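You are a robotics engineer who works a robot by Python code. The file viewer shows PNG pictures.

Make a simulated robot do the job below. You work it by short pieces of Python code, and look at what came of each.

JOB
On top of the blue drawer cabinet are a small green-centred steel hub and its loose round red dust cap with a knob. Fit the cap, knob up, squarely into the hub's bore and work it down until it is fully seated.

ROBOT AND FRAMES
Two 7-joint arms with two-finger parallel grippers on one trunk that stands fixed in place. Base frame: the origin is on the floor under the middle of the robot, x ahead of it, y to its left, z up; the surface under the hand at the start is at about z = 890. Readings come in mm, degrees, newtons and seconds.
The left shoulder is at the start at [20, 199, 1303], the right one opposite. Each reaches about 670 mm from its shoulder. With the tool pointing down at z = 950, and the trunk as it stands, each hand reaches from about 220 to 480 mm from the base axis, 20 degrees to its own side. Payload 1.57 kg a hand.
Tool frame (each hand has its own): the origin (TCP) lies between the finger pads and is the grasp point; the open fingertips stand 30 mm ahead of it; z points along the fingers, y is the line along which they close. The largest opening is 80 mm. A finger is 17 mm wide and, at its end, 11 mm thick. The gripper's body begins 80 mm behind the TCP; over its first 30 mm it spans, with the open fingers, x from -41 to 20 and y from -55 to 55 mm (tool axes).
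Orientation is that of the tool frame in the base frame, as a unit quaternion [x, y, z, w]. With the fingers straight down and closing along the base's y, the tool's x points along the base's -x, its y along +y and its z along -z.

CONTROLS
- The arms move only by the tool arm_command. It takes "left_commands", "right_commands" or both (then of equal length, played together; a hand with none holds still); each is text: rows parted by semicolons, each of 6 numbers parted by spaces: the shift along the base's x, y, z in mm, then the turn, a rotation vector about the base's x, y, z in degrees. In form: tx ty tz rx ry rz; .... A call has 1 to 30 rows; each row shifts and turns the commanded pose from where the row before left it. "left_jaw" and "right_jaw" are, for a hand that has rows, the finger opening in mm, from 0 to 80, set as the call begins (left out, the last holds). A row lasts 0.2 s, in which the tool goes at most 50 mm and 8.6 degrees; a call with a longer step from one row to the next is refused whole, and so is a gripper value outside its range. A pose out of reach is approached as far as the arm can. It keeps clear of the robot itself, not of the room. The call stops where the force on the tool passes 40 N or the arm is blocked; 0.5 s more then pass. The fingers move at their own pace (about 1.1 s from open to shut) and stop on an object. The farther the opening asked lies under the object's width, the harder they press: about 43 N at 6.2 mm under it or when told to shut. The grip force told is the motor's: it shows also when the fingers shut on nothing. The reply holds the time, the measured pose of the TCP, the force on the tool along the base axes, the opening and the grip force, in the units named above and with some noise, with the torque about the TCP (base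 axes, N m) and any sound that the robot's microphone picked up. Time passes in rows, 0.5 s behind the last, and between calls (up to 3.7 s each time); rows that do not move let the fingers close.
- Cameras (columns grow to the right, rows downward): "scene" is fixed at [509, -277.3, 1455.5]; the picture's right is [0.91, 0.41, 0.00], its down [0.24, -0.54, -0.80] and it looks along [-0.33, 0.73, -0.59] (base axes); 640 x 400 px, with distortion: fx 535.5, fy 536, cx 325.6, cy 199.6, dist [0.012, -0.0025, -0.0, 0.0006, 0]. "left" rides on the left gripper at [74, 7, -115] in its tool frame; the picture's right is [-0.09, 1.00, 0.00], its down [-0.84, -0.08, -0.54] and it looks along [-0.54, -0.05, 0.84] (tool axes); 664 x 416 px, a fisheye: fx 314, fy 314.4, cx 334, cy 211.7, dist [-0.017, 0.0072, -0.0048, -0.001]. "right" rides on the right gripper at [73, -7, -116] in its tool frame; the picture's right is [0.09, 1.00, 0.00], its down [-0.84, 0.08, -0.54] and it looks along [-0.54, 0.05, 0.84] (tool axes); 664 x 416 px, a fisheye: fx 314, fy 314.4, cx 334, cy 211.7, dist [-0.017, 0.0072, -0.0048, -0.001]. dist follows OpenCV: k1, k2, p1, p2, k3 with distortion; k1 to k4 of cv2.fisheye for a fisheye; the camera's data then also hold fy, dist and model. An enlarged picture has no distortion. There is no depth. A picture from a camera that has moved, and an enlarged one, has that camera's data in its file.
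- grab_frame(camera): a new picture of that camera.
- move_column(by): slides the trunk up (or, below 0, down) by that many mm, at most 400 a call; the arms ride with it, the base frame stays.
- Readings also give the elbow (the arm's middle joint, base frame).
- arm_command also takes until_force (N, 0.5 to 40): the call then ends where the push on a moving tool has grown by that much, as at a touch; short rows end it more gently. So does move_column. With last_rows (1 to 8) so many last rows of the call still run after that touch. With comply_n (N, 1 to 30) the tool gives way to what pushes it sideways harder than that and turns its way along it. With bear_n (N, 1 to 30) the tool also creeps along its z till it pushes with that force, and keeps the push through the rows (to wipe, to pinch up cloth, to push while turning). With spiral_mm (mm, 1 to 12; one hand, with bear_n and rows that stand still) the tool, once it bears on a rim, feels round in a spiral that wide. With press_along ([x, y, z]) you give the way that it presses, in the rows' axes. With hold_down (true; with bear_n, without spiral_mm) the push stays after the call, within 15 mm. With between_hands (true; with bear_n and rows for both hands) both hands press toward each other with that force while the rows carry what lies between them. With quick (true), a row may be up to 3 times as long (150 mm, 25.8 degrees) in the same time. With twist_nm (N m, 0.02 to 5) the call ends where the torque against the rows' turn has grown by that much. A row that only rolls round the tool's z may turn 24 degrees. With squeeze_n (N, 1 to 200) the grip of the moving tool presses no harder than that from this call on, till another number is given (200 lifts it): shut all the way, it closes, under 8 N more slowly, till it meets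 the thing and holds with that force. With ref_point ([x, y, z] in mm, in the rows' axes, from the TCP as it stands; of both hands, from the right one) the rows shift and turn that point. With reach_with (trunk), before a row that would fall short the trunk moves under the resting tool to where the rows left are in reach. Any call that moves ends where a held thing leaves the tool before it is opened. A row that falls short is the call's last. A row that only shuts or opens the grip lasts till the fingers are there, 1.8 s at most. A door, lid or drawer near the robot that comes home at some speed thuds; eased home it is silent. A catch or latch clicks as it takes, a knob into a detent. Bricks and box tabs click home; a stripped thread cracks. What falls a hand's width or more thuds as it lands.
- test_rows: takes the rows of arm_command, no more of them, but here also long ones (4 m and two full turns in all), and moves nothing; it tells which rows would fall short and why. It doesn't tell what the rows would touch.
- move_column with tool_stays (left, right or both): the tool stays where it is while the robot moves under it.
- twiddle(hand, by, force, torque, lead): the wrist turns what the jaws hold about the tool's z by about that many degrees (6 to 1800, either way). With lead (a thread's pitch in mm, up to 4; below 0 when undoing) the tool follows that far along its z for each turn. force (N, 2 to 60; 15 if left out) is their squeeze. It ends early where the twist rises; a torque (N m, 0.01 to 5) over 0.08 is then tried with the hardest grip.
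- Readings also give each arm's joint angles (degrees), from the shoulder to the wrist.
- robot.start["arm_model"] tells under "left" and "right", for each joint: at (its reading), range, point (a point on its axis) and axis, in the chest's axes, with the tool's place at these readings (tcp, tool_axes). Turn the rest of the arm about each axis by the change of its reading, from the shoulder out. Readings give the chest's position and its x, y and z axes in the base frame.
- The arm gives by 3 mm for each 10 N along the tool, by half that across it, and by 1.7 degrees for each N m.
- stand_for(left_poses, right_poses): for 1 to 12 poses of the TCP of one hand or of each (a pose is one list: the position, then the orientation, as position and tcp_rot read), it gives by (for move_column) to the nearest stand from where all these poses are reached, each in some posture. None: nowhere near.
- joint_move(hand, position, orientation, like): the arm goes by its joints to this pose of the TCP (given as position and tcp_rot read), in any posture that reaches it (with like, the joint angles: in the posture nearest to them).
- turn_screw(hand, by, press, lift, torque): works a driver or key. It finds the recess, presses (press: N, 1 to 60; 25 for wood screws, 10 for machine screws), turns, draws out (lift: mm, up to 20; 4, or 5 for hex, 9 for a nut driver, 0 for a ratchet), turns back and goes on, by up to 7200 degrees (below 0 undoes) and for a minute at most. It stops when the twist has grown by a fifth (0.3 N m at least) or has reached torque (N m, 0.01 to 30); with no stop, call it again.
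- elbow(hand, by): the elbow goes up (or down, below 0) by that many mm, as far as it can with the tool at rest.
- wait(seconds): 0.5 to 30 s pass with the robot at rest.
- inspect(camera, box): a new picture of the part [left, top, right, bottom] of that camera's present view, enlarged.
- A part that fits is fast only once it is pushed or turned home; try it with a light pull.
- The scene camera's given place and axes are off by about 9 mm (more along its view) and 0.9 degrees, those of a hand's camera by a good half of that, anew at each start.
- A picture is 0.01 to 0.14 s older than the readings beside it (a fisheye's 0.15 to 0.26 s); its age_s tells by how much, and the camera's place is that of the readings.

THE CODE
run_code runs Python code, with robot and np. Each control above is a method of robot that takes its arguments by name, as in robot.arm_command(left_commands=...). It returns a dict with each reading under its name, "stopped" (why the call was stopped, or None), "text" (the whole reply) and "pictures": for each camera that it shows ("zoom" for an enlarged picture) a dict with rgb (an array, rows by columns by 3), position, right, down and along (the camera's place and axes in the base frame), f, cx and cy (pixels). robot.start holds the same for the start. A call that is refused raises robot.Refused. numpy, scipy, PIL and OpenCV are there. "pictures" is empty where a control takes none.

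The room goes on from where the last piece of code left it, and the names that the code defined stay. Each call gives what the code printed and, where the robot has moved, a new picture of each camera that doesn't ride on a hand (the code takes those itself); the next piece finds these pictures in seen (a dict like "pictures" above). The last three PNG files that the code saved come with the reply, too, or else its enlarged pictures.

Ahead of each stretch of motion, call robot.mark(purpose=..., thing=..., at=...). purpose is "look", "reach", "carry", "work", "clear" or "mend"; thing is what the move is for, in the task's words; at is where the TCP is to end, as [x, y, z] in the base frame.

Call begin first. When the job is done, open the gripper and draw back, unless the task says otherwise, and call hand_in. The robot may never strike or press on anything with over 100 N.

Request:
begin()

```text
The code runs in /workdir/runs/start0.
time_s: 0.0
left_position: [289.5, 369.1, 1154.2]
left_tcp_rot: [0.0, 1.0, 0.0, 0.0]
left_contact_force: [-0.3, 0.0, 0.5]
left_wrist_torque: [0.01, -0.03, 0.0]
left_gripper_width: 80.2
left_gripper_force: 0.0
left_joint angles: [57.0, 76.7, -36.8, 104.2, 87.9, -111.9, 23.7]
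left_elbow: [90.3, 427.2, 1282.0]
right_position: [293.4, 28.2, 1122.5]
right_tcp_rot: [0.0, 1.0, 0.001, 0.0]
right_contact_force: [-0.5, -1.0, -0.3]
right_wrist_torque: [0.03, -0.03, 0.0]
right_gripper_width: 80.0
right_gripper_force: 0.0
right_joint angles: [78.2, 1.2, -70.1, 92.1, -101.8, 109.7, -93.2]
right_elbow: [256.7, -180.0, 1260.5]
trunk travel left (down, up): [-678.0, 562.0]
chest position: [0.1, 0.5, 1302.9]
chest axes: [[1.0, 0.0, 0.0], [0.0, 1.0, 0.0], [0.0, 0.0, 1.0]]
at 0 s; pictures: scene
```

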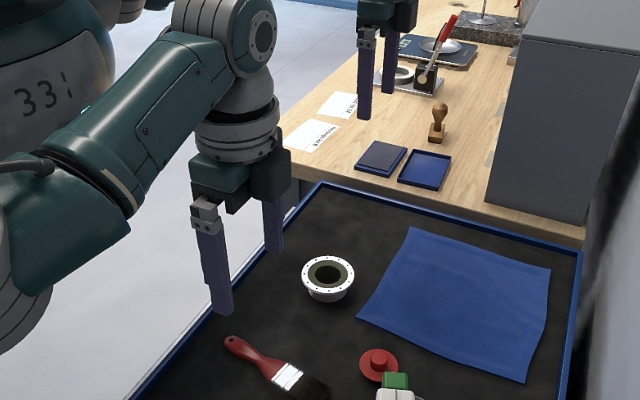

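```python
from PIL import Image
import cv2
s=robot.start
print({k:(v if k not in('pictures','text') else None) for k,v in s.items()})
def save(p,n): Image.fromarray(p['rgb']).save(n)
a=robot.inspect(camera='scene',box=[285,235,375,315]); save(a['pictures']['zoom'],'a.png'); zh=a['pictures']['zoom']
b=robot.inspect(camera='scene',box=[340,330,430,400]); save(b['pictures']['zoom'],'b.png'); zc=b['pictures']['zoom']
r=robot.grab_frame(camera='right'); R0=r['pictures']['right']; save(R0,'c.png')
for p in (zh,zc,R0): print({k:(v if k!='rgb' else v.shape) for k,v in p.items()})
```

```text
{'stopped': None, 'text': None, 'time_s': 0.0, 'left_position': [289.5, 369.1, 1154.2], 'left_tcp_rot': [0.0, 1.0, 0.0, 0.0], 'left_contact_force': [-0.3, 0.0, 0.5], 'left_wrist_torque': [0.01, -0.03, 0.0], 'left_gripper_width': 80.2, 'left_gripper_force': 0.0, 'left_joint angles': [57.0, 76.7, -36.8, 104.2, 87.9, -111.9, 23.7], 'left_elbow': [90.3, 427.2, 1282.0], 'right_position': [293.4, 28.2, 1122.5], 'right_tcp_rot': [0.0, 1.0, 0.001, 0.0], 'right_contact_force': [-0.5, -1.0, -0.3], 'right_wrist_torque': [0.03, -0.03, 0.0], 'right_gripper_width': 80.0, 'right_gripper_force': 0.0, 'right_joint angles': [78.2, 1.2, -70.1, 92.1, -101.8, 109.7, -93.2], 'right_elbow': [256.7, -180.0, 1260.5], 'trunk travel left (down, up)': [-678.0, 562.0], 'chest position': [0.1, 0.5, 1302.9], 'chest axes': [[1.0, 0.0, 0.0], [0.0, 1.0, 0.0], [0.0, 0.0, 1.0]], 'pictures': None, 'arm_model': {'left': {'at': [56.99, 76.7, -36.84, 104.23, 87.87, -111.91, 23.72], 'range': [[-66.0, 170.0], [-23.0, 147.0], [-147.0, 147.0], [2.0, 144.0], [-164.0, 164.0], [-115.0, 115.0], [-172.0, 172.0]], 'point': [[20.0, 137.8, 0.0], [20.0, 198.9, 0.0], [33.8, 268.8, -9.0], [90.4, 428.1, -20.7], [161.3, 425.6, 4.7], [288.8, 369.6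, 60.7], [288.8, 369.6, 5.7]], 'axis': [[0.0, -1.0, 0.0], [0.5448, 0.0, 0.8385], [-0.193, -0.9732, 0.1254], [0.3264, -0.1842, -0.9271], [-0.8495, 0.3729, -0.3732], [-0.402, -0.9156, 0.0002], [0.0001, 0.0002, 1.0]], 'slides': [False, False, False, False, False, False, False], 'tcp': [288.8, 369.5, -149.3], 'tool_axes': [[-1.0, -0.0002, 0.0001], [-0.0002, 1.0, -0.0002], [-0.0001, -0.0002, -1.0]]}, 'right': {'at': [78.16, 1.18, -70.07, 92.08, -101.82, 109.69, -93.23], 'range': [[-66.0, 170.0], [-23.0, 147.0], [-147.0, 147.0], [2.0, 144.0], [-164.0, 164.0], [-115.0, 115.0], [-172.0, 172.0]], 'point': [[20.0, -137.8, 0.0], [20.0, -198.9, 0.0], [90.2, -200.4, -14.7], [256.4, -179.2, -40.4], [285.9, -112.5, -21.7], [293.9, 28.7, 28.9], [293.9, 28.7, -26.1]], 'axis': [[0.0, -1.0, 0.0], [-0.2052, 0.0, -0.9787], [0.9785, -0.0206, -0.2051], [0.186, -0.3408, 0.9215], [0.0534, 0.94, 0.3369], [-0.9984, 0.0566, 0.0002], [-0.0002, 0.0, -1.0]], 'slides': [False, False, False, False, False, False, False], 'tcp': [293.8, 28.7, -181.1], 'tool_axes': [[-1.0, 0.0003, 0.0002], [0.0003, 1.0, 0.0], [-0.0002, 0.0, -1.0]]}}}
{'position': array([ 509. , -277.3, 1455.5]), 'right': array([0.9114, 0.4116, 0.    ]), 'down': array([ 0.2443, -0.541 , -0.8048]), 'along': array([-0.3312,  0.7334, -0.5936]), 'f': 2660.9, 'cx': 298.1, 'cy': -175.9, 'age_s': 0.069, 'rgb': (397, 640, 3)}
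{'position': array([ 509. , -277.3, 1455.5]), 'right': array([0.9114, 0.4116, 0.    ]), 'down': array([ 0.2443, -0.541 , -0.8048]), 'along': array([-0.3312,  0.7334, -0.5936]), 'f': 3044.2, 'cx': -17.0, 'cy': -739.8, 'age_s': 0.069, 'rgb': (397, 640, 3)}
{'position': array([ 221.7,   21.6, 1238.3]), 'right': array([-9.050e-02,  9.959e-01, -7.000e-04]), 'down': array([0.8359, 0.0764, 0.5436]), 'along': array([ 0.5414,  0.0486, -0.8394]), 'f': 314.0, 'cx': 334.0, 'cy': 211.7, 'fy': 314.4, 'dist': array([-0.017 ,  0.0072, -0.0048, -0.001 ]), 'model': 'fisheye', 'age_s': 0.258, 'rgb': (416, 664, 3)}
at 0 s; pictures: a.png, b.png, c.png
```

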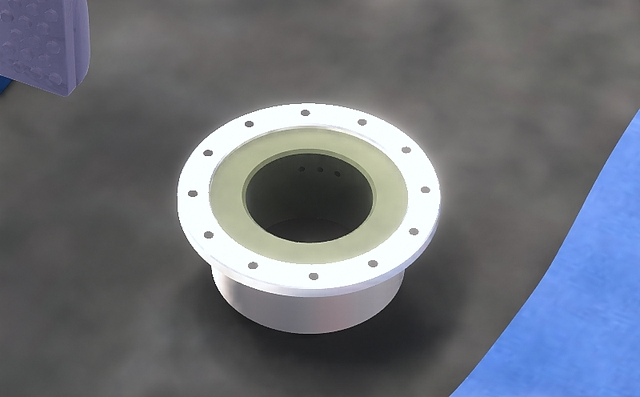

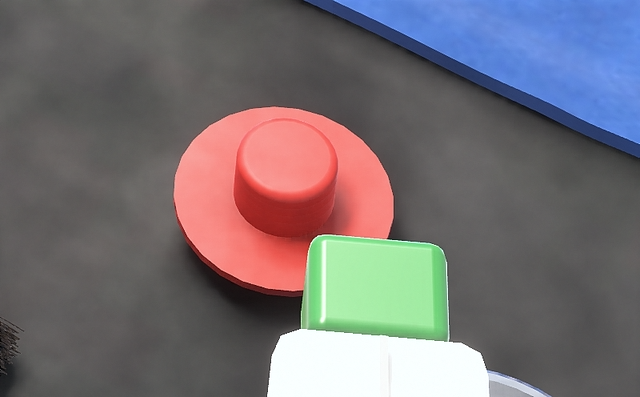

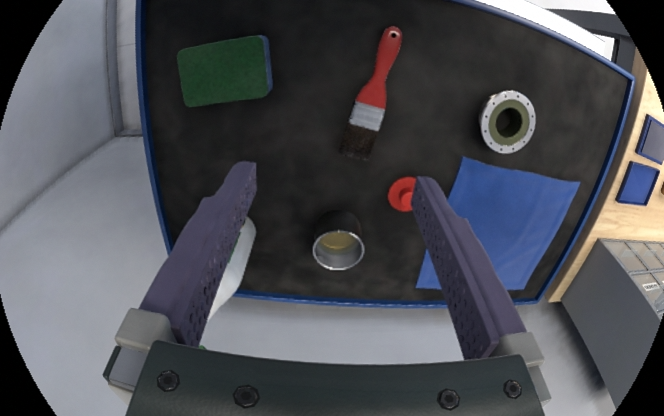

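```python
a=robot.inspect(camera='right',box=[465,80,555,165]); zh2=a['pictures']['zoom']; save(zh2,'a.png')
b=robot.inspect(camera='right',box=[370,160,450,230]); zc2=b['pictures']['zoom']; save(zc2,'b.png')
l=robot.grab_frame(camera='left'); L0=l['pictures']['left']; save(L0,'c.png')
for p in (zh2,zc2,L0): print({k:(v if k!='rgb' else v.shape) for k,v in p.items()})
```

```text
{'position': array([ 221.7,   21.6, 1238.3]), 'right': array([-9.050e-02,  9.959e-01, -7.000e-04]), 'down': array([0.8359, 0.0764, 0.5436]), 'along': array([ 0.5414,  0.0486, -0.8394]), 'f': 1364.7, 'cx': -611.7, 'cy': 820.2, 'age_s': 0.258, 'rgb': (664, 664, 3)}
{'position': array([ 221.7,   21.6, 1238.3]), 'right': array([-9.050e-02,  9.959e-01, -7.000e-04]), 'down': array([0.8359, 0.0764, 0.5436]), 'along': array([ 0.5414,  0.0486, -0.8394]), 'f': 2397.1, 'cx': -276.5, 'cy': 467.8, 'age_s': 0.258, 'rgb': (664, 664, 3)}
{'position': array([ 216. ,  376.8, 1270.1]), 'right': array([9.050e-02, 9.959e-01, 3.000e-04]), 'down': array([ 0.8377, -0.0763,  0.5409]), 'along': array([ 0.5386, -0.0487, -0.8411]), 'f': 314.0, 'cx': 334.0, 'cy': 211.7, 'fy': 314.4, 'dist': array([-0.017 ,  0.0072, -0.0048, -0.001 ]), 'model': 'fisheye', 'age_s': 0.212, 'rgb': (416, 664, 3)}
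at 0 s; pictures: a.png, b.png, c.png
```

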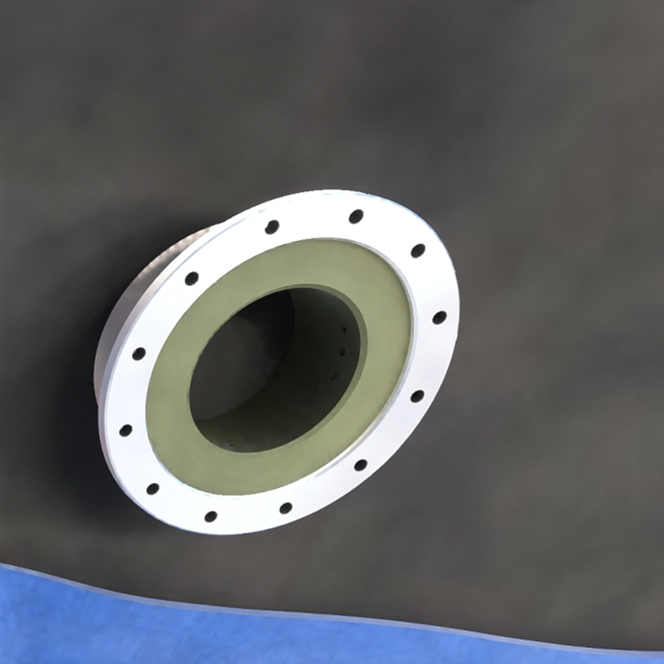

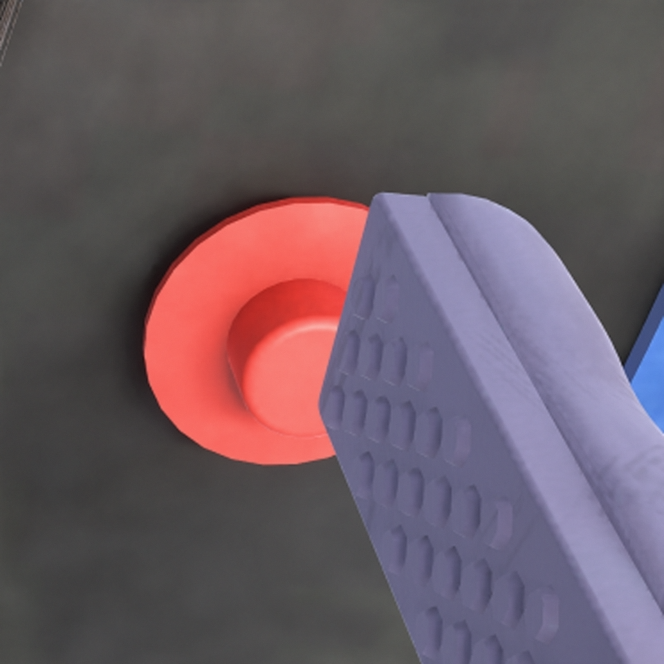

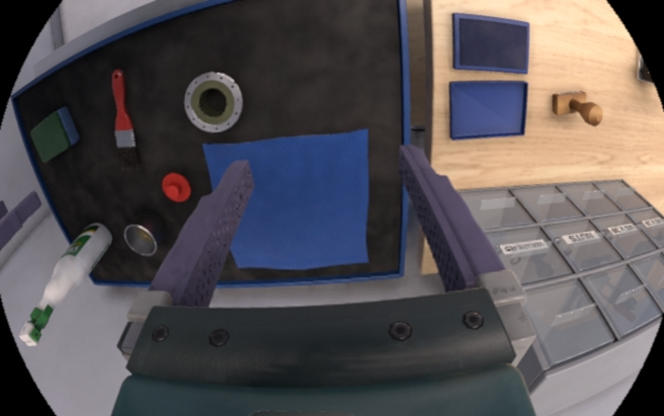

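```python
a=robot.inspect(camera='left',box=[170,60,260,145]); zh3=a['pictures']['zoom']; save(zh3,'a.png')
b=robot.inspect(camera='left',box=[145,160,210,215]); zc3=b['pictures']['zoom']; save(zc3,'b.png')
b=robot.inspect(camera='left',box=[10,150,210,360]); zb3=b['pictures']['zoom']; save(zb3,'c.png')
for p in (zh3,zc3,zb3): print({k:(v if k!='rgb' else v.shape) for k,v in p.items()})
```

```text
{'position': array([ 216. ,  376.8, 1270.1]), 'right': array([9.050e-02, 9.959e-01, 3.000e-04]), 'down': array([ 0.8377, -0.0763,  0.5409]), 'along': array([ 0.5386, -0.0487, -0.8411]), 'f': 1679.4, 'cx': 1074.3, 'cy': 1012.4, 'age_s': 0.212, 'rgb': (664, 664, 3)}
{'position': array([ 216. ,  376.8, 1270.1]), 'right': array([9.050e-02, 9.959e-01, 3.000e-04]), 'down': array([ 0.8377, -0.0763,  0.5409]), 'along': array([ 0.5386, -0.0487, -0.8411]), 'f': 2355.3, 'cx': 1647.7, 'cy': 542.8, 'age_s': 0.212, 'rgb': (664, 664, 3)}
{'position': array([ 216. ,  376.8, 1270.1]), 'right': array([9.050e-02, 9.959e-01, 3.000e-04]), 'down': array([ 0.8377, -0.0763,  0.5409]), 'along': array([ 0.5386, -0.0487, -0.8411]), 'f': 267.1, 'cx': 572.5, 'cy': 91.1, 'age_s': 0.212, 'rgb': (664, 664, 3)}
at 0 s; pictures: a.png, b.png, c.png
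```

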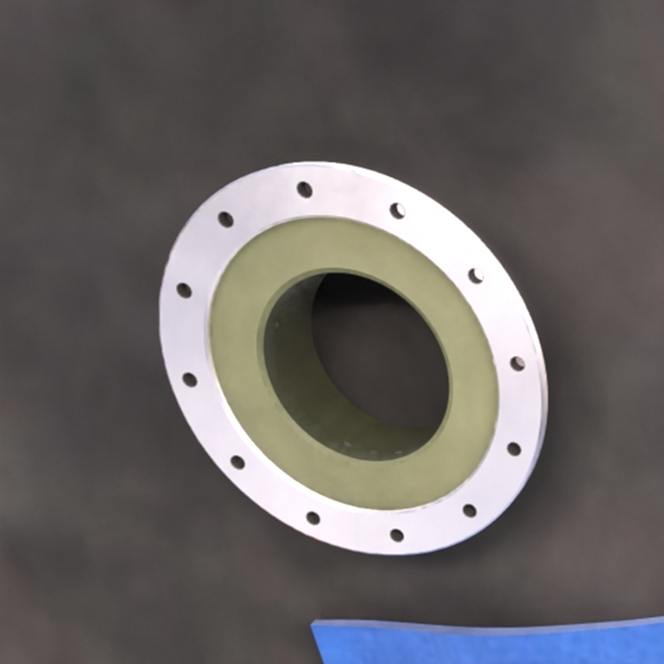

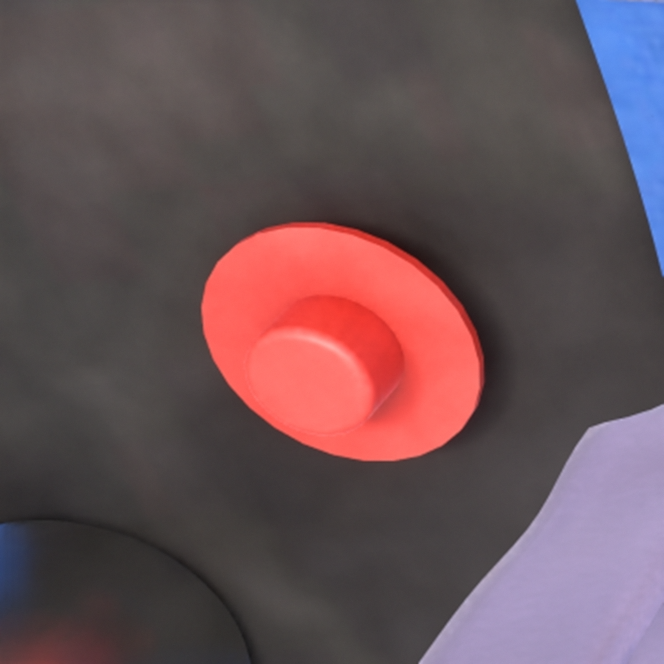

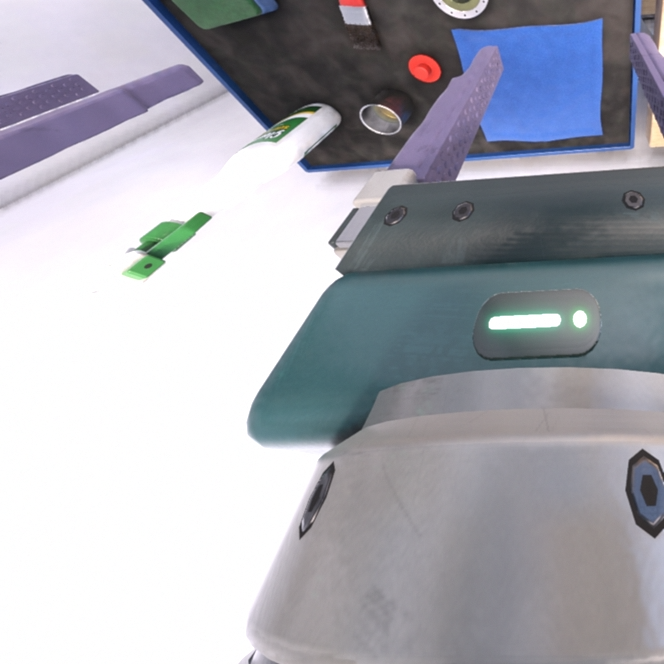

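```python
from scipy.optimize import least_squares
from scipy.spatial.transform import Rotation as Rot
from scipy import ndimage as ndi
def axes(p):
    M=np.array([p['right'],p['down'],p['along']],float)
    u,_,vt=np.linalg.svd(M); return u@vt
def ray(p,uv):
    uv=np.atleast_2d(np.array(uv,float))
    K=np.array([[p['f'],0,p['cx']],[0,p.get('fy',p['f']),p['cy']],[0,0,1]])
    if p.get('model')=='fisheye': n=cv2.fisheye.undistortPoints(uv[:,None,:],K,np.array(p['dist']))[:,0]
    elif 'dist' in p: n=cv2.undistortPoints(uv[:,None,:],K,np.array(p['dist']))[:,0]
    else: n=(uv-[p['cx'],p['cy']])/p['f']
    d=np.c_[n,np.ones(len(n))]@axes(p); return d/np.linalg.norm(d,axis=1)[:,None]
def proj(p,X):
    X=np.atleast_2d(X); c=(X-p['position'])@axes(p).T
    K=np.array([[p['f'],0,p['cx']],[0,p.get('fy',p['f']),p['cy']],[0,0,1]])
    n=c[:,:2]/c[:,2:]
    if p.get('model')=='fisheye': return cv2.fisheye.distortPoints(n[:,None,:],K,np.array(p['dist']))[:,0]
    if 'dist' in p: return cv2.projectPoints(c,np.zeros(3),np.zeros(3),K,np.array(p['dist']))[0][:,0]
    return n*p['f']+[p['cx'],p['cy']]
def onz(p,uv,z):
    d=ray(p,uv); return p['position']+d*((z-p['position'][2])/d[:,2:])
def tri(obs):
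    A=np.zeros((3,3));b=np.zeros(3)
    for p,uv in obs:
        d=ray(p,uv)[0];M=np.eye(3)-np.outer(d,d);A+=M;b+=M@p['position']
    X=np.linalg.solve(A,b)
    return X,[round(float(np.linalg.norm(np.cross(X-p['position'],ray(p,uv)[0]))),1) for p,uv in obs]
def refine(p,pts,w=11):
    g=cv2.cvtColor(p['rgb'],cv2.COLOR_RGB2GRAY).astype(float);out=[]
    for u,v in pts:
        u=int(round(u));v=int(round(v))
        q=g[v-w:v+w+1,u-w:u+w+1]; m=q<(np.percentile(q,70)+q[w-2:w+3,w-2:w+3].min())/2
        lab,n=ndi.label(m); c=np.array(ndi.center_of_mass(m,lab,range(1,n+1))); i=np.argmin(np.linalg.norm(c-w,axis=1))
        out.append([u+c[i,1]-w,v+c[i,0]-w])
    return np.array(out)
h1=refine(zh,[(305,113),(362,122),(406,150),(425,190),(413,231),(373,263),(313,276),(253,265),(208,235),(192,193),(207,153),(249,124)],8)
h2=refine(zh2,[(272,227),(356,216),(418,250),(439,317),(417,396),(360,465),(286,508),(210,516),(152,489),(125,430),(139,354),(191,278)])
h3=refine(zh3,[(304,189),(397,210),(476,275),(517,363),(514,449),(470,511),(397,535),(313,518),(237,462),(189,380),(184,290),(225,219)])
def circ(P):
    A=np.c_[2*P[:,:2],np.ones(len(P))];s=np.linalg.lstsq(A,(P[:,:2]**2).sum(1),rcond=None)[0];r=np.sqrt(s[2]+s[0]**2+s[1]**2)
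    return s[:2],r,np.std(np.linalg.norm(P[:,:2]-s[:2],axis=1))
obs=[]
for p,h in((zh,h1),(zh2,h2),(zh3,h3)):
    P=onz(p,h,920);c,r,e=circ(P);print(c,r,e); obs.append((p,proj(p,[*c,920])[0]))
print('hub',tri(obs),tri(obs[1:]))
print('knob top',tri([(zc,(287,158)),(zc2,(305,375)),(zc3,(310,380))]),tri([(zc2,(305,375)),(zc3,(310,380))]))
print('disc',tri([(zc,(284,198)),(zc2,(290,333)),(zc3,(341,343))]),tri([(zc2,(290,333)),(zc3,(341,343))]))
print('tumbler',tri([(R0,(338,250)),(L0,(141,240))]))
S0=s['pictures']['scene']
print('nozzle',tri([(S0,(396,380)),(L0,(28,333))]))
```

```text
[285.66560783 224.61085556] 33.1726686680891 0.12247189178160209
[287.29871049 232.35794683] 33.987173979697914 0.0662804737769544
[276.19692828 227.14060346] 32.786197997776554 0.11067702583532933
hub (array([282.6072335 , 228.14003426, 919.75203122]), [3.2, 5.6, 6.4]) (array([280.80845952, 228.64315987, 924.88128466]), [5.4, 5.4])
knob top (array([398.38058467, 127.23668683, 912.11921182]), [2.0, 7.2, 6.7]) (array([396.52624021, 128.60665872, 915.84741616]), [6.7, 6.7])
disc (array([398.30168947, 127.03545805, 898.97623921]), [2.2, 7.3, 7.0]) (array([395.89170078, 128.59874441, 903.65477449]), [6.8, 6.8])
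tumbler (array([460.76796066,  49.07730185, 939.94081795]), [7.0, 7.0])
nozzle (array([ 458.17689041,  -67.1984927 , 1151.13383868]), [6.0, 6.0])
at 0 s; pictures: none, as the robot has not moved
```

```python
a=robot.inspect(camera='left',box=[200,140,280,220]); fl=a['pictures']['zoom']; save(fl,'a.png')
b=robot.inspect(camera='left',box=[380,128,460,208]); fr=b['pictures']['zoom']; save(fr,'b.png')
print(b['left_position'],b['left_tcp_rot'],b['left_gripper_width']) if 'left_position' in b else print(b.keys())
P=np.array(s['left_position']);Rm=Rot.from_quat(s['left_tcp_rot']).as_matrix()
for y,p in((-40,fl),(40,fr)):
    for x in(8.5,-8.5): print(x,y,proj(p,P+Rm@[x,y,30]),proj(L0,P+Rm@[x,y,30]))
c=robot.inspect(camera='scene',box=[330,20,430,130]); fs=c['pictures']['zoom']; save(fs,'c.png')
for y in(-51,-40,40,51):
    for x in(8.5,-8.5): print(x,y,proj(fs,P+Rm@[x,y,30]))
```

```text
dict_keys(['stopped', 'text', '7.29 times; it has an f, cx and cy of its own', 'pictures'])
8.5 -40 [[466.91954958 286.90636787]] [[254.56245173 171.95030839]]
-8.5 -40 [[519.6773664 494.4683568]] [[260.99226152 199.70915803]]
8.5 40 [[219.55127379 282.85236647]] [[408.16775622 159.08996735]]
-8.5 40 [[209.99268926 501.98191514]] [[407.51542529 188.08806426]]
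8.5 -51 [[225.35351656 344.14623489]]
-8.5 -51 [[268.81691277 353.14756791]]
8.5 -40 [[236.43277972 331.49511354]]
-8.5 -40 [[279.49090764 340.2942029 ]]
8.5 40 [[310.07548033 247.4044364 ]]
-8.5 40 [[350.39098119 254.91805874]]
8.5 51 [[319.3389714 236.8266978]]
-8.5 51 [[359.30346943 244.18585717]]
at 0 s; pictures: a.png, b.png, c.png
```

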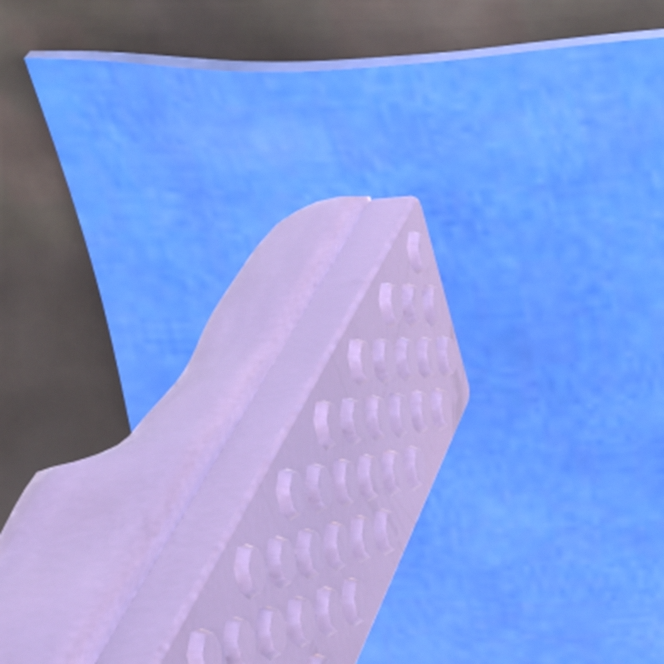

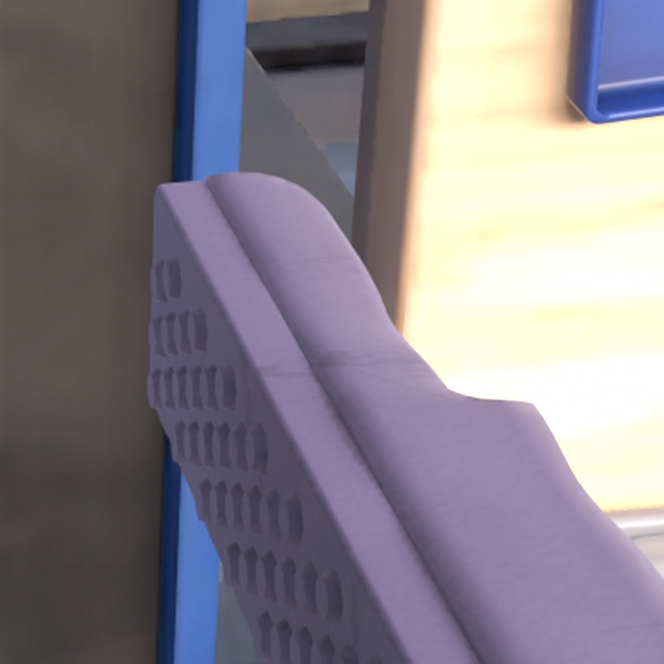

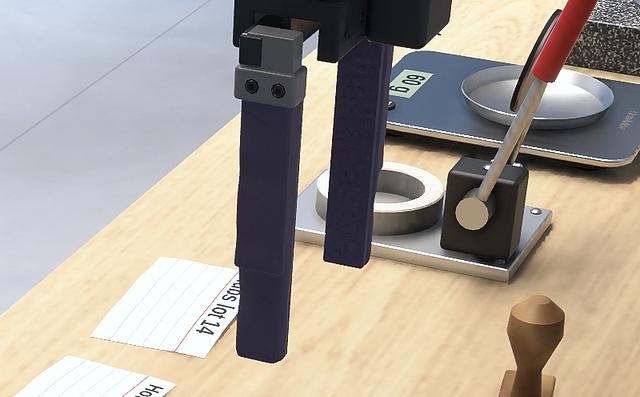

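```python
a=robot.inspect(camera='right',box=[205,140,285,220]); gl=a['pictures']['zoom']; save(gl,'a.png')
b=robot.inspect(camera='right',box=[385,150,465,230]); gr=b['pictures']['zoom']; save(gr,'b.png')
c=robot.inspect(camera='scene',box=[190,225,310,325]); gs=c['pictures']['zoom']; save(gs,'c.png')
P=np.array(s['right_position']);Rm=Rot.from_quat(s['right_tcp_rot']).as_matrix()
for y,p in((-40,gl),(40,gr)):
    for x in(8.5,-8.5): print(x,y,proj(p,P+Rm@[x,y,30]))
for y in(-51,-40,40,51):
    for x in(8.5,-8.5): print(x,y,proj(gs,P+Rm@[x,y,30]))
print(fl['f'],fr['f'],gl['f'],gr['f'],gs['f'],fs['f'])
```

```text
8.5 -40 [[449.68038154 153.66883926]]
-8.5 -40 [[460.40331153 376.83464901]]
8.5 40 [[215.53587599 173.16878458]]
-8.5 40 [[161.78712885 386.87067564]]
8.5 -51 [[176.18931484 344.65067507]]
-8.5 -51 [[240.88233839 368.74243881]]
8.5 -40 [[203.45042958 311.04059897]]
-8.5 -40 [[267.37588449 334.33196656]]
8.5 40 [[377.3877946   96.59419312]]
-8.5 40 [[436.16817248 115.10037255]]
8.5 51 [[398.41271049  70.67269175]]
-8.5 51 [[456.54220797  88.63807187]]
2276.0 2290.0 2300.6 2311.4 2127.4 1935.8
at 0 s; pictures: a.png, b.png, c.png
```

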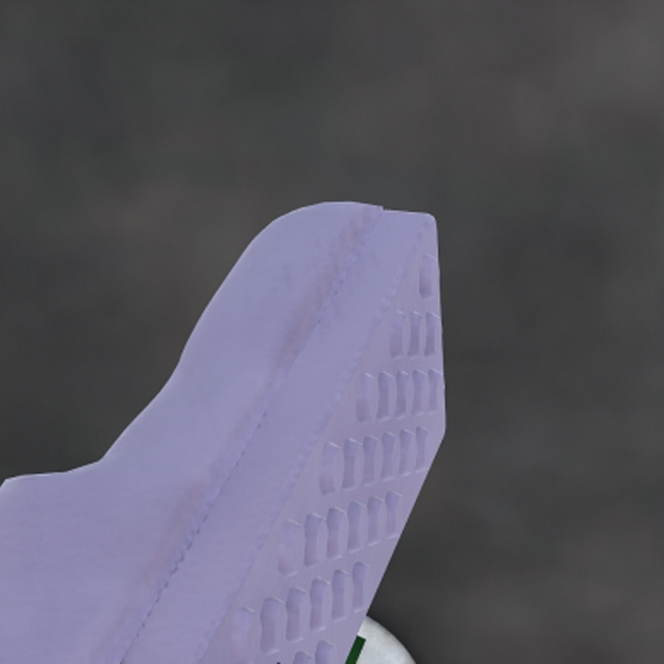

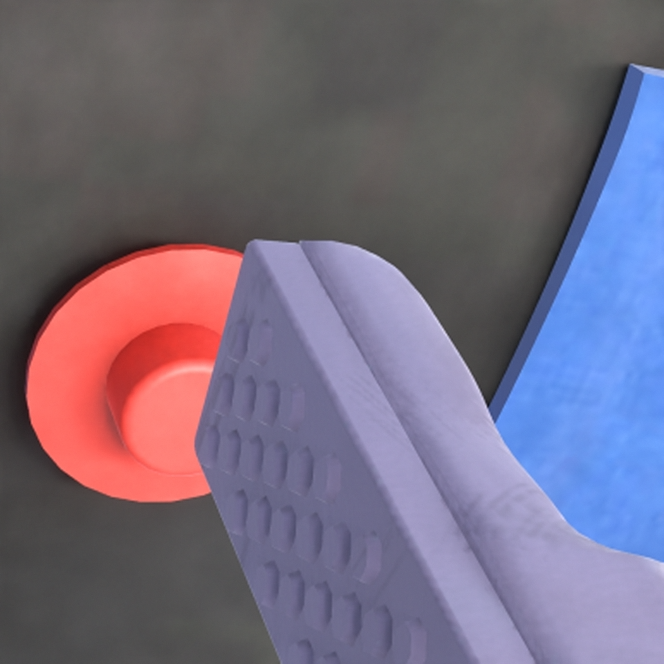

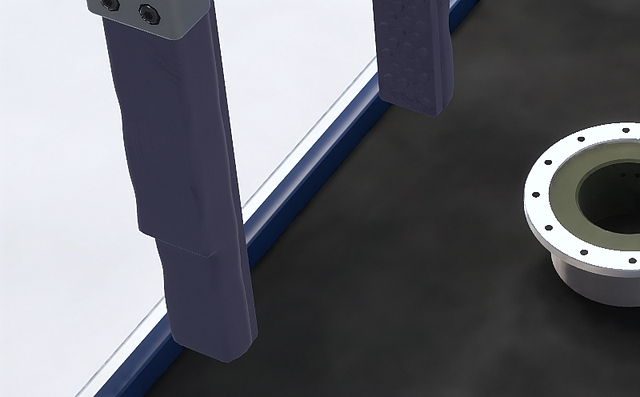

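```python
def corr(p,e):
    # e: shift (cam axes, mm), rot (cam axes, deg)
    A=axes(p);q=dict(p);q['position']=p['position']+e[:3]@A
    A2=Rot.from_rotvec(np.radians(e[3:])).as_matrix().T@A
    q['right'],q['down'],q['along']=A2;return q
PL=np.array(s['left_position']);RL=Rot.from_quat(s['left_tcp_rot']).as_matrix()
PR=np.array(s['right_position']);RR=Rot.from_quat(s['right_tcp_rot']).as_matrix()
fing=[('L',fl,PL,RL,(1,-40),(417,195)),('L',fl,PL,RL,(-1,-40),(470,398)),('L',fr,PL,RL,(1,40),(157,184)),('L',fr,PL,RL,(-1,40),(148,403)),
('R',gl,PR,RR,(1,-40),(436,213)),('R',gl,PR,RR,(-1,-40),(446,432)),('R',gr,PR,RR,(1,40),(249,239)),('R',gr,PR,RR,(-1,40),(195,452)),
('S',gs,PR,RR,(1,40),(380,99)),('S',gs,PR,RR,(-1,40),(438,117)),('S',fs,PL,RL,(1,40),(323,261)),('S',fs,PL,RL,(-1,40),(363,268))]
def redmask(p):
    r=p['rgb'].astype(int);m=(r[...,0]-np.maximum(r[...,1],r[...,2])>40)
    lab,n=ndi.label(m);i=np.argmax(ndi.sum(m,lab,range(1,n+1)))+1;return ndi.binary_fill_holes(lab==i)
def contour(p,step=8):
    c=max(cv2.findContours(redmask(p).astype(np.uint8),cv2.RETR_EXTERNAL,cv2.CHAIN_APPROX_NONE)[0],key=len)[:,0].astype(float);return c[::step]
c1=contour(zc);c1=c1[~((c1[:,0]>295)&(c1[:,1]>225))]
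c2=contour(zc2);c2=c2[(c2[:,0]<312)|(c2[:,1]<201)]
c3=contour(zc3)
def discres(p,c,cx,cy,zt,r,t):
    a=np.linalg.norm(onz(p,c,zt)[:,:2]-[cx,cy],axis=1)-r
    b=np.linalg.norm(onz(p,c,zt-t)[:,:2]-[cx,cy],axis=1)-r
    return np.minimum(a,b)
holes=[('S',zh,h1),('R',zh2,h2),('L',zh3,h3)]
discs=[('S',zc,c1),('R',zc2,c2),('L',zc3,c3)]
pts=[[('S',S0,(355.5,316)),('R',gr,(641,70)),('L',fl,(25,58))],
     [('S',S0,(410,226)),('R',R0,(579,182)),('L',L0,(368,129))],
     [('S',S0,(550.5,268.5)),('R',R0,(524,290)),('L',L0,(367,263))]]
def res(x):
    E={'S':x[0:6],'R':x[6:12],'L':x[12:18]};o=[]
    o+=list(x[0:3]/[5,5,8])+list(x[3:6]/.55)+list(x[6:9]/4)+list(x[9:12]/.35)+list(x[12:15]/4)+list(x[15:18]/.35)
    hw,tz=x[28:30];o+=[(hw-8.5)/.5,(tz-30)/1]
    for k,p,P,Rm,(sx,y),uv in fing:
        X=P+Rm@[sx*hw,y,tz];o+=list((proj(corr(p,E[k]),X)[0]-uv)/p['f']*np.linalg.norm(X-p['position'])/(.7 if k=='S' else .3))
    hx,hy,hz,hr,ph=x[18:23]
    for k,p,h in holes:
        Q=onz(corr(p,E[k]),h,hz)[:,:2]-[hx,hy];a=np.degrees(np.arctan2(Q[:,1],Q[:,0]));a0=np.radians(np.round((a-ph)/30)*30+ph)
        o+=list(((Q-hr*np.c_[np.cos(a0),np.sin(a0)])/.4).ravel())
    for k,p,c in discs: o+=list(discres(corr(p,E[k]),c,*x[23:28])/.3*np.sqrt(12/len(c)))
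    for pt in pts:
        ob=[(corr(p,E[k]),uv) for k,p,uv in pt];X,_=tri(ob)
        for p,uv in ob:o+=list(np.cross(X-p['position'],ray(p,uv)[0])/1.5)
    return np.array(o)
Q=onz(zh,h1,920)[:,:2];Q-=Q.mean(0);ph0=np.degrees(np.arctan2(Q[0,1],Q[0,0]))%30
x0=np.r_[np.zeros(18),283,228,920,33.2,ph0,398,127,900,22,2,8.5,30]
f=least_squares(res,x0);x=f.x;np.set_printoptions(precision=2,suppress=True)
sd=np.sqrt(np.diag(np.linalg.inv(f.jac.T@f.jac)))
print(f.cost,x[:18].reshape(3,6),x[18:],sd[18:],sep='\n')
E={'S':x[0:6],'R':x[6:12],'L':x[12:18]}
for pt in pts: print(tri([(corr(p,E[k]),uv) for k,p,uv in pt]))
print('knob top',tri([(corr(zc,E['S']),(287,158)),(corr(zc2,E['R']),(305,377)),(corr(zc3,E['L']),(310,380))]))
def draw(p,circs,n):
    im=p['rgb'].copy();t=np.linspace(0,2*np.pi,60)
    for (cx,cy,z,r) in circs:
        uv=proj(p,np.c_[cx+r*np.cos(t),cy+r*np.sin(t),0*t+z])
        for u,v in uv: cv2.circle(im,(int(round(u)),int(round(v))),1,(0,255,255),-1)
    Image.fromarray(im).save(n)
hx,hy,hz=x[18:21];cx,cy,cz,cr,ct=x[23:28]
draw(corr(zh,E['S']),[(hx,hy,hz,37.5),(hx,hy,hz-1,18),(hx,hy,hz-30,28)],'a.png')
draw(corr(zc,E['S']),[(cx,cy,cz,cr),(cx,cy,cz,10),(cx,cy,cz+14,10)],'b.png')
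draw(corr(zc3,E['L']),[(cx,cy,cz,cr),(cx,cy,cz,10),(cx,cy,cz+14,10)],'c.png')
```

```text
18.332139171071766
[[ 1.41 -0.59 -2.31  0.15 -0.27 -1.16]
 [-1.71 -3.65  6.07  0.42  0.36  0.02]
 [ 3.11  6.5  -2.07 -0.25  0.28  0.2 ]]
[283.55 229.16 918.4   33.45  27.28 399.94 129.5  899.28  23.94   2.1
   8.27  29.91]
[0.57 0.4  1.27 0.09 0.15 0.77 0.45 1.46 0.16 0.48 0.11 0.93]
(array([342.24, 191.67, 895.23]), [1.1, 0.9, 0.3])
(array([348.41, 414.04, 892.92]), [1.5, 1.1, 0.9])
(array([571.4 , 405.05, 897.84]), [1.5, 0.6, 1.9])
knob top (array([399.93, 129.24, 911.57]), [0.6, 0.7, 0.4])
at 0 s; pictures: a.png, b.png, c.png
```

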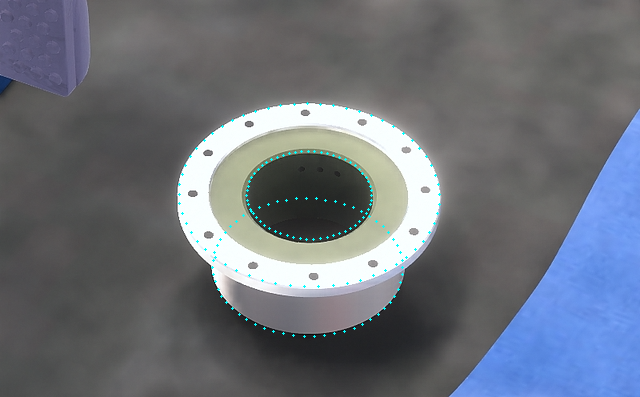

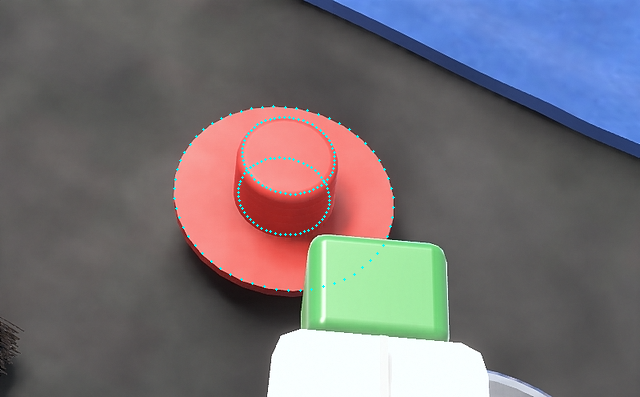

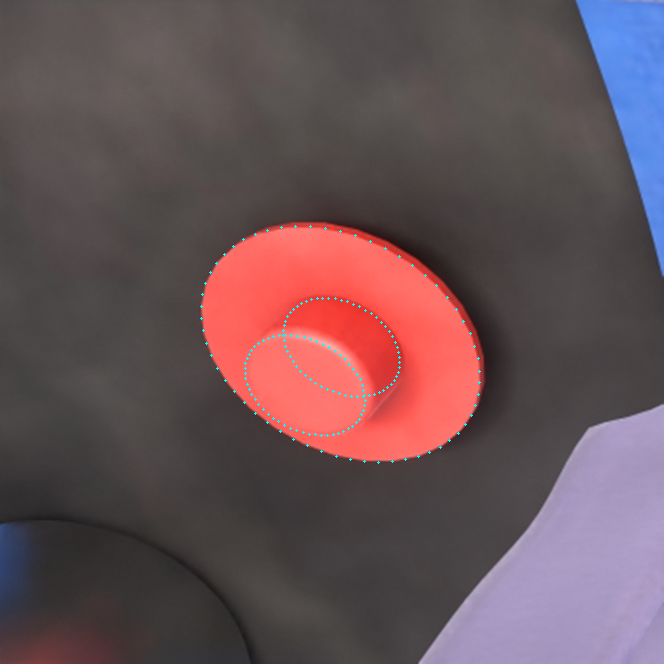

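```python
def rows(D): return '; '.join(' '.join('%.3f'%v for v in r) for r in D)
def ease(n): 
    t=np.linspace(0,1,n+1);return t*t*(3-2*t)
def line(d,n,rot=(0,0,0)): return np.outer(np.diff(ease(n)),np.r_[d,rot])
def bez(Ps,n):
    Ps=np.array(Ps,float);from math import comb
    t=np.linspace(0,1,400)[:,None];k=len(Ps)-1
    C=sum(comb(k,i)*t**i*(1-t)**(k-i)*Ps[i] for i in range(k+1))
    L=np.r_[0,np.cumsum(np.linalg.norm(np.diff(C,axis=0),axis=1))]
    Q=np.c_[[np.interp(ease(n)*L[-1],L,C[:,j]) for j in range(3)]].T
    return np.c_[np.diff(Q,axis=0),np.zeros((n,3))]
def show(r):
    print(r['text'])
goal=np.array([400,129.5,965.])
D=bez([PL,[385,160,1050],goal],11);print(np.linalg.norm(D[:,:3],axis=1))
t=robot.test_rows(left_commands=rows(D)+'; 0 0 -35 0 0 0; 0 0 45 0 0 0; -116.5 99.5 0 0 0 0; 0 0 -35 0 0 0');print(t['text'])
```

```text
[ 7.7  21.11 31.53 38.98 43.45 44.94 43.44 38.96 31.5  21.08  7.7 ]
every row is in reach
at 0 s; pictures: scene
```

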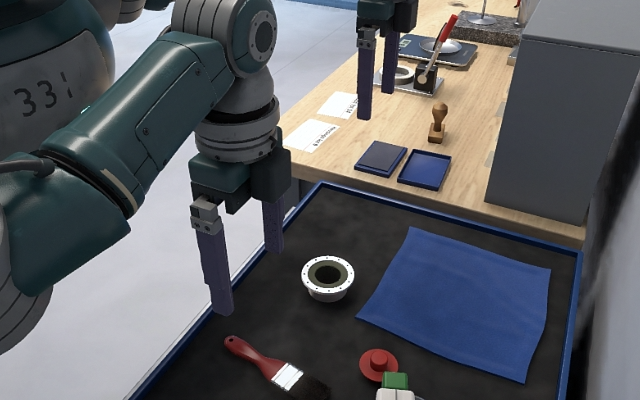

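```python
robot.mark(purpose='reach',thing='red dust cap',at=[400,129.5,930])
r=robot.arm_command(left_commands=rows(D),left_jaw=42);show(r);r1=r
L1=robot.grab_frame(camera='left')['pictures']['left'];save(L1,'a.png')
uv=proj(corr(L1,E['L']),[cx,cy,cz+10])[0];print(uv)
z1=robot.inspect(camera='left',box=[int(uv[0]-70),int(uv[1]-60),int(uv[0]+70),int(uv[1]+70)])['pictures']['zoom']
draw(corr(z1,E['L']),[(cx,cy,cz,cr),(cx,cy,cz,10.7),(cx,cy,cz+12,10.7)],'b.png')
s1=robot.inspect(camera='scene',box=[320,305,440,400])['pictures']['zoom'];save(s1,'c.png')
```

```text
time_s: 2.8
left_position: [397.6, 129.5, 965.3]
left_tcp_rot: [0.0, 1.0, 0.0, -0.001]
left_contact_force: [-0.1, 0.4, 0.3]
left_wrist_torque: [0.01, -0.01, -0.03]
left_gripper_width: 41.8
left_gripper_force: 0.0
left_joint angles: [59.8, 22.0, -69.0, 70.5, 61.0, -88.4, 43.8]
left_elbow: [224.5, 266.0, 1195.5]
right_position: [293.4, 28.2, 1122.5]
right_tcp_rot: [0.0, 1.0, 0.001, 0.0]
right_contact_force: [-0.3, 0.7, -0.6]
right_wrist_torque: [-0.01, 0.01, 0.01]
right_gripper_width: 80.0
right_gripper_force: 0.1
right_joint angles: [78.3, 1.1, -70.0, 92.0, -101.7, 109.8, -93.2]
right_elbow: [256.7, -180.0, 1260.5]
left joints allow a turn about the tool's z of: [220.0, -170.0]
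trunk travel left (down, up): [-678.0, 562.0]
chest position: [0.4, -0.3, 1302.1]
chest axes: [[1.0, 0.0, 0.0], [0.0, 1.0, 0.0], [0.0, 0.0, 1.0]]
[325.85 148.45]
at 3 s; pictures: scene, a.png, b.png, c.png
```

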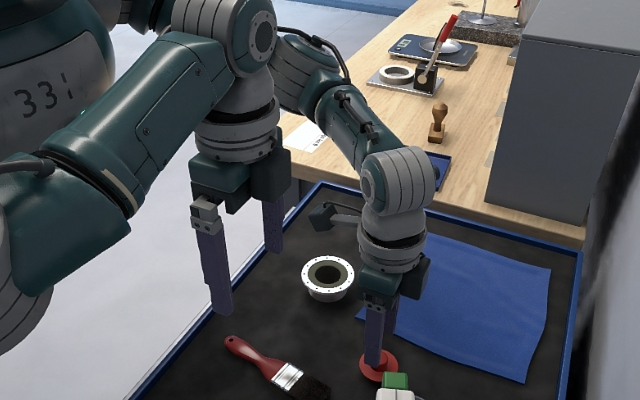

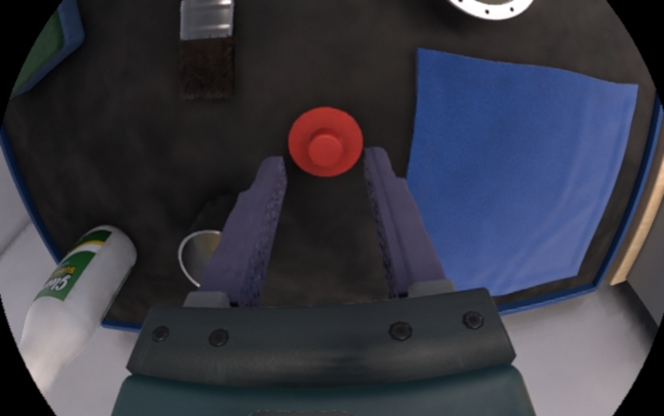

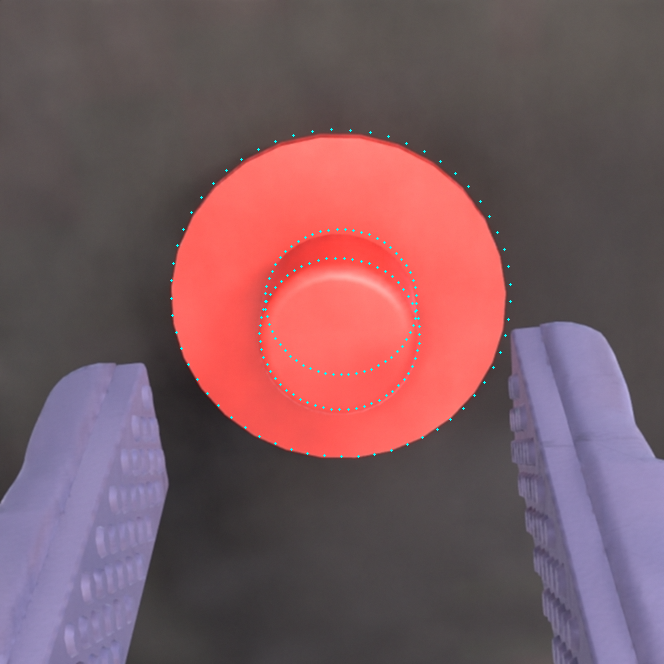

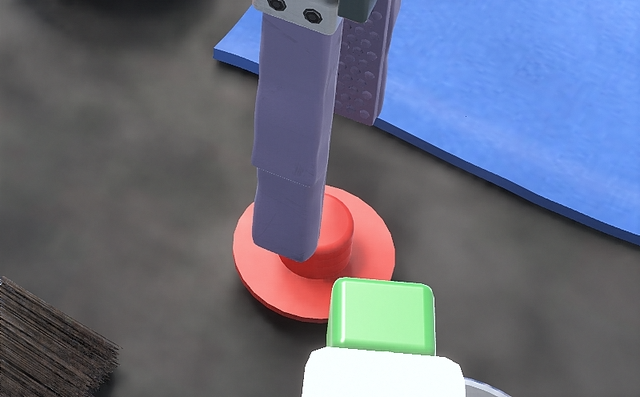

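```python
def pose(r): return np.array(r['left_position']),Rot.from_quat(r['left_tcp_rot']).as_matrix()
P1,R1=pose(r1)
discs.append(('L',z1,contour(z1)))
fing+= [('S',s1,P1,R1,(-1,20.9),(373,125.5)),('L',z1,P1,R1,(1,-20.9),(145,363)),('L',z1,P1,R1,(-1,-20.9),(169,484)),('L',z1,P1,R1,(1,20.9),(512,329))]
f=least_squares(res,x);x=f.x
sd=np.sqrt(np.diag(np.linalg.inv(f.jac.T@f.jac)))
print(f.cost,x[:18].reshape(3,6),x[18:],sd[18:],sep='\n')
E={'S':x[0:6],'R':x[6:12],'L':x[12:18]}
hx,hy,hz=x[18:21];cx,cy,cz,cr,ct=x[23:28]
for k,p,P,Rm,(sx,y),uv in fing: print(k,proj(corr(p,E[k]),P+Rm@[sx*x[28],y,x[29]])[0]-uv)
print(z1['position'],P1+R1@[74,7,-115],R1.T@(z1['position']-P1),RL.T@(L0['position']-PL))
draw(corr(z1,E['L']),[(cx,cy,cz,cr),(cx,cy,cz,10.5),(cx,cy,cz+12,10.5)],'b.png')
```

```text
68.31184545889302
[[ 1.5  -0.49 -2.43  0.18 -0.29 -1.1 ]
 [-1.7  -3.22  5.62  0.49  0.36 -0.01]
 [ 3.19  5.48 -2.9  -0.42  0.26  0.24]]
[283.22 229.18 918.63  33.47  27.24 399.64 129.26 900.    23.7    2.78
   8.15  29.47]
[0.25 0.26 1.1  0.08 0.13 0.28 0.17 1.22 0.13 0.41 0.09 0.93]
L [ 2.1  13.45]
L [ 2.22 10.6 ]
L [-4.18 15.83]
L [-0.79  7.87]
R [2.3  1.64]
R [2.33 2.79]
R [-1.54 -0.62]
R [-3.08 -3.78]
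S [ 0.85 -0.53]
S [-1.43  0.26]
S [ 1.16 -2.29]
S [-0.42 -1.4 ]
S [-5.76 -1.15]
L [  2.1  -11.16]
L [ 2.53 -7.6 ]
L [ -4.77 -10.06]
[ 326.6  136.9 1081.3] [ 323.83  136.5  1080.45] [  71.23    7.4  -115.86] [  73.5    7.7 -115.9]
at 3 s; pictures: b.png
```

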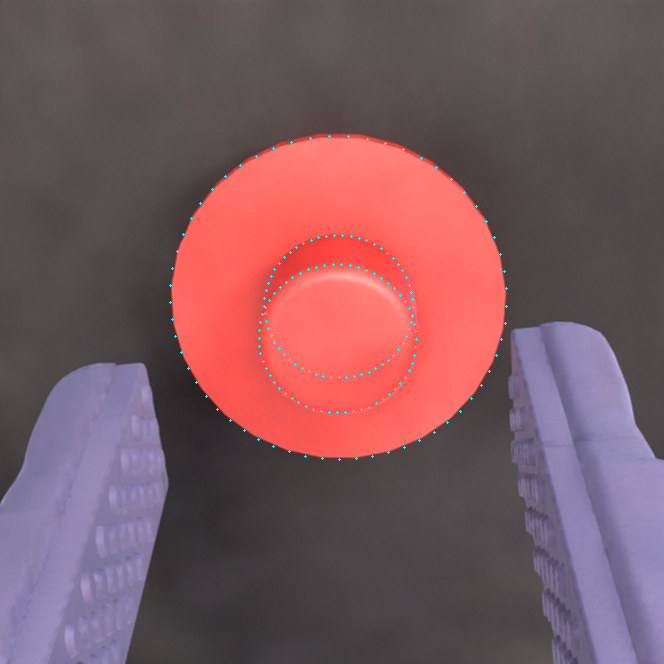

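```python
camT=np.array([73.5,7.5,-115.9]);camA=axes(L0)@RL   # cam axes in tool frame
def tcp_of(p):
    Rm=axes(p).T@camA; return p['position']-Rm@camT,Rm
P1,R1=tcp_of(z1);print(P1,Rot.from_matrix(R1).as_quat()*100)
fing=fing[:12]+[('S',s1,P1,R1,(-1,20.9),(373,125.5)),('L',z1,P1,R1,(1,-20.9),(145,363)),('L',z1,P1,R1,(-1,-20.9),(169,484)),('L',z1,P1,R1,(1,20.9),(512,329))]
f=least_squares(res,x);x=f.x
sd=np.sqrt(np.diag(np.linalg.inv(f.jac.T@f.jac)))
print(f.cost,x[:18].reshape(3,6),x[18:],sd[18:],sep='\n')
E={'S':x[0:6],'R':x[6:12],'L':x[12:18]}
hx,hy,hz=x[18:21];cx,cy,cz,cr,ct=x[23:28]
for k,p,P,Rm,(sx,y),uv in fing: print(k,proj(corr(p,E[k]),P+Rm@[sx*x[28],y,x[29]])[0]-uv)
draw(corr(s1,E['S']),[(cx,cy,cz,cr),(cx,cy,cz,10.5),(cx,cy,cz+12,10.5)],'b.png')
```

```text
[399.92 129.37 965.29] [  0.08 100.     0.03  -0.07]
27.65866410298777
[[ 1.44 -1.86 -4.3   0.02 -0.26 -1.22]
 [-1.39 -3.95  6.1   0.31  0.25 -0.04]
 [ 3.08  6.4  -2.16 -0.3   0.32  0.16]]
[284.03 228.96 917.66  33.5   27.33 400.79 129.2  898.82  23.81   2.62
   8.25  29.9 ]
[0.25 0.26 1.11 0.08 0.13 0.28 0.17 1.22 0.13 0.41 0.09 0.93]
L [-0.48 -1.21]
L [-0.01 -0.42]
L [-3.92  2.28]
L [-0.95 -2.07]
R [1.44 0.17]
R [1.94 3.62]
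R [-0.35 -1.81]
R [-2.68 -2.65]
S [ 0.06 -1.26]
S [-1.85 -0.17]
S [ 0.33 -2.26]
S [-0.94 -1.17]
S [-1.39 -0.13]
L [ 3.82 -1.44]
L [3.81 2.47]
L [-4.97  1.13]
at 3 s; pictures: b.png
```

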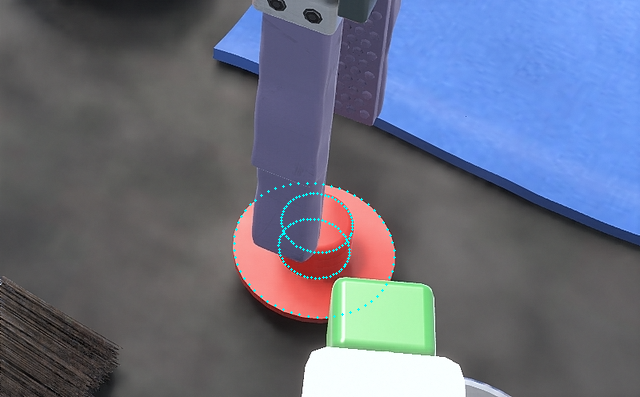

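```python
def brief(r):
    print({k:r.get(k) for k in('stopped','time_s','left_position','left_tcp_rot','left_contact_force','left_wrist_torque','left_gripper_width','left_gripper_force')})
    for l in r['text'].split('\n'):
        if not l.startswith(('left_','right_','time_s','chest','trunk')): print('  ',l)
robot.mark(purpose='reach',thing='red dust cap',at=[400.7,129.2,929.7])
r=robot.arm_command(left_commands=rows(line([0.8,-0.2,-35.6],5)));brief(r)
if abs(r['left_contact_force'][2])<5:
    r=robot.arm_command(left_commands='0 0 0 0 0 0',left_jaw=0);brief(r)
z2=robot.inspect(camera='left',box=[256,105,396,235])['pictures']['zoom'];print(tcp_of(z2)[0])
draw(corr(z2,E['L']),[(cx,cy,cz,cr)],'a.png')
s2=robot.inspect(camera='scene',box=[320,305,440,400])['pictures']['zoom'];save(s2,'b.png')
```

```text
{'stopped': None, 'time_s': 4.1, 'left_position': [400.1, 130.3, 930.2], 'left_tcp_rot': [0.0, 1.0, 0.0, -0.001], 'left_contact_force': [0.4, -0.5, 2.6], 'left_wrist_torque': [-0.02, 0.02, -0.01], 'left_gripper_width': 41.8, 'left_gripper_force': 0.1}
   left joints allow a turn about the tool's z of: [210.0, -170.0]
{'stopped': None, 'time_s': 5.0, 'left_position': [400.0, 130.0, 931.6], 'left_tcp_rot': [0.0, 1.0, 0.0, -0.001], 'left_contact_force': [-0.8, 0.2, 3.0], 'left_wrist_torque': [0.01, 0.03, 0.0], 'left_gripper_width': 20.2, 'left_gripper_force': 43.0}
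   left joints allow a turn about the tool's z of: [210.0, -170.0]
[401.01 128.53 930.78]
at 5 s; pictures: scene, a.png, b.png
```

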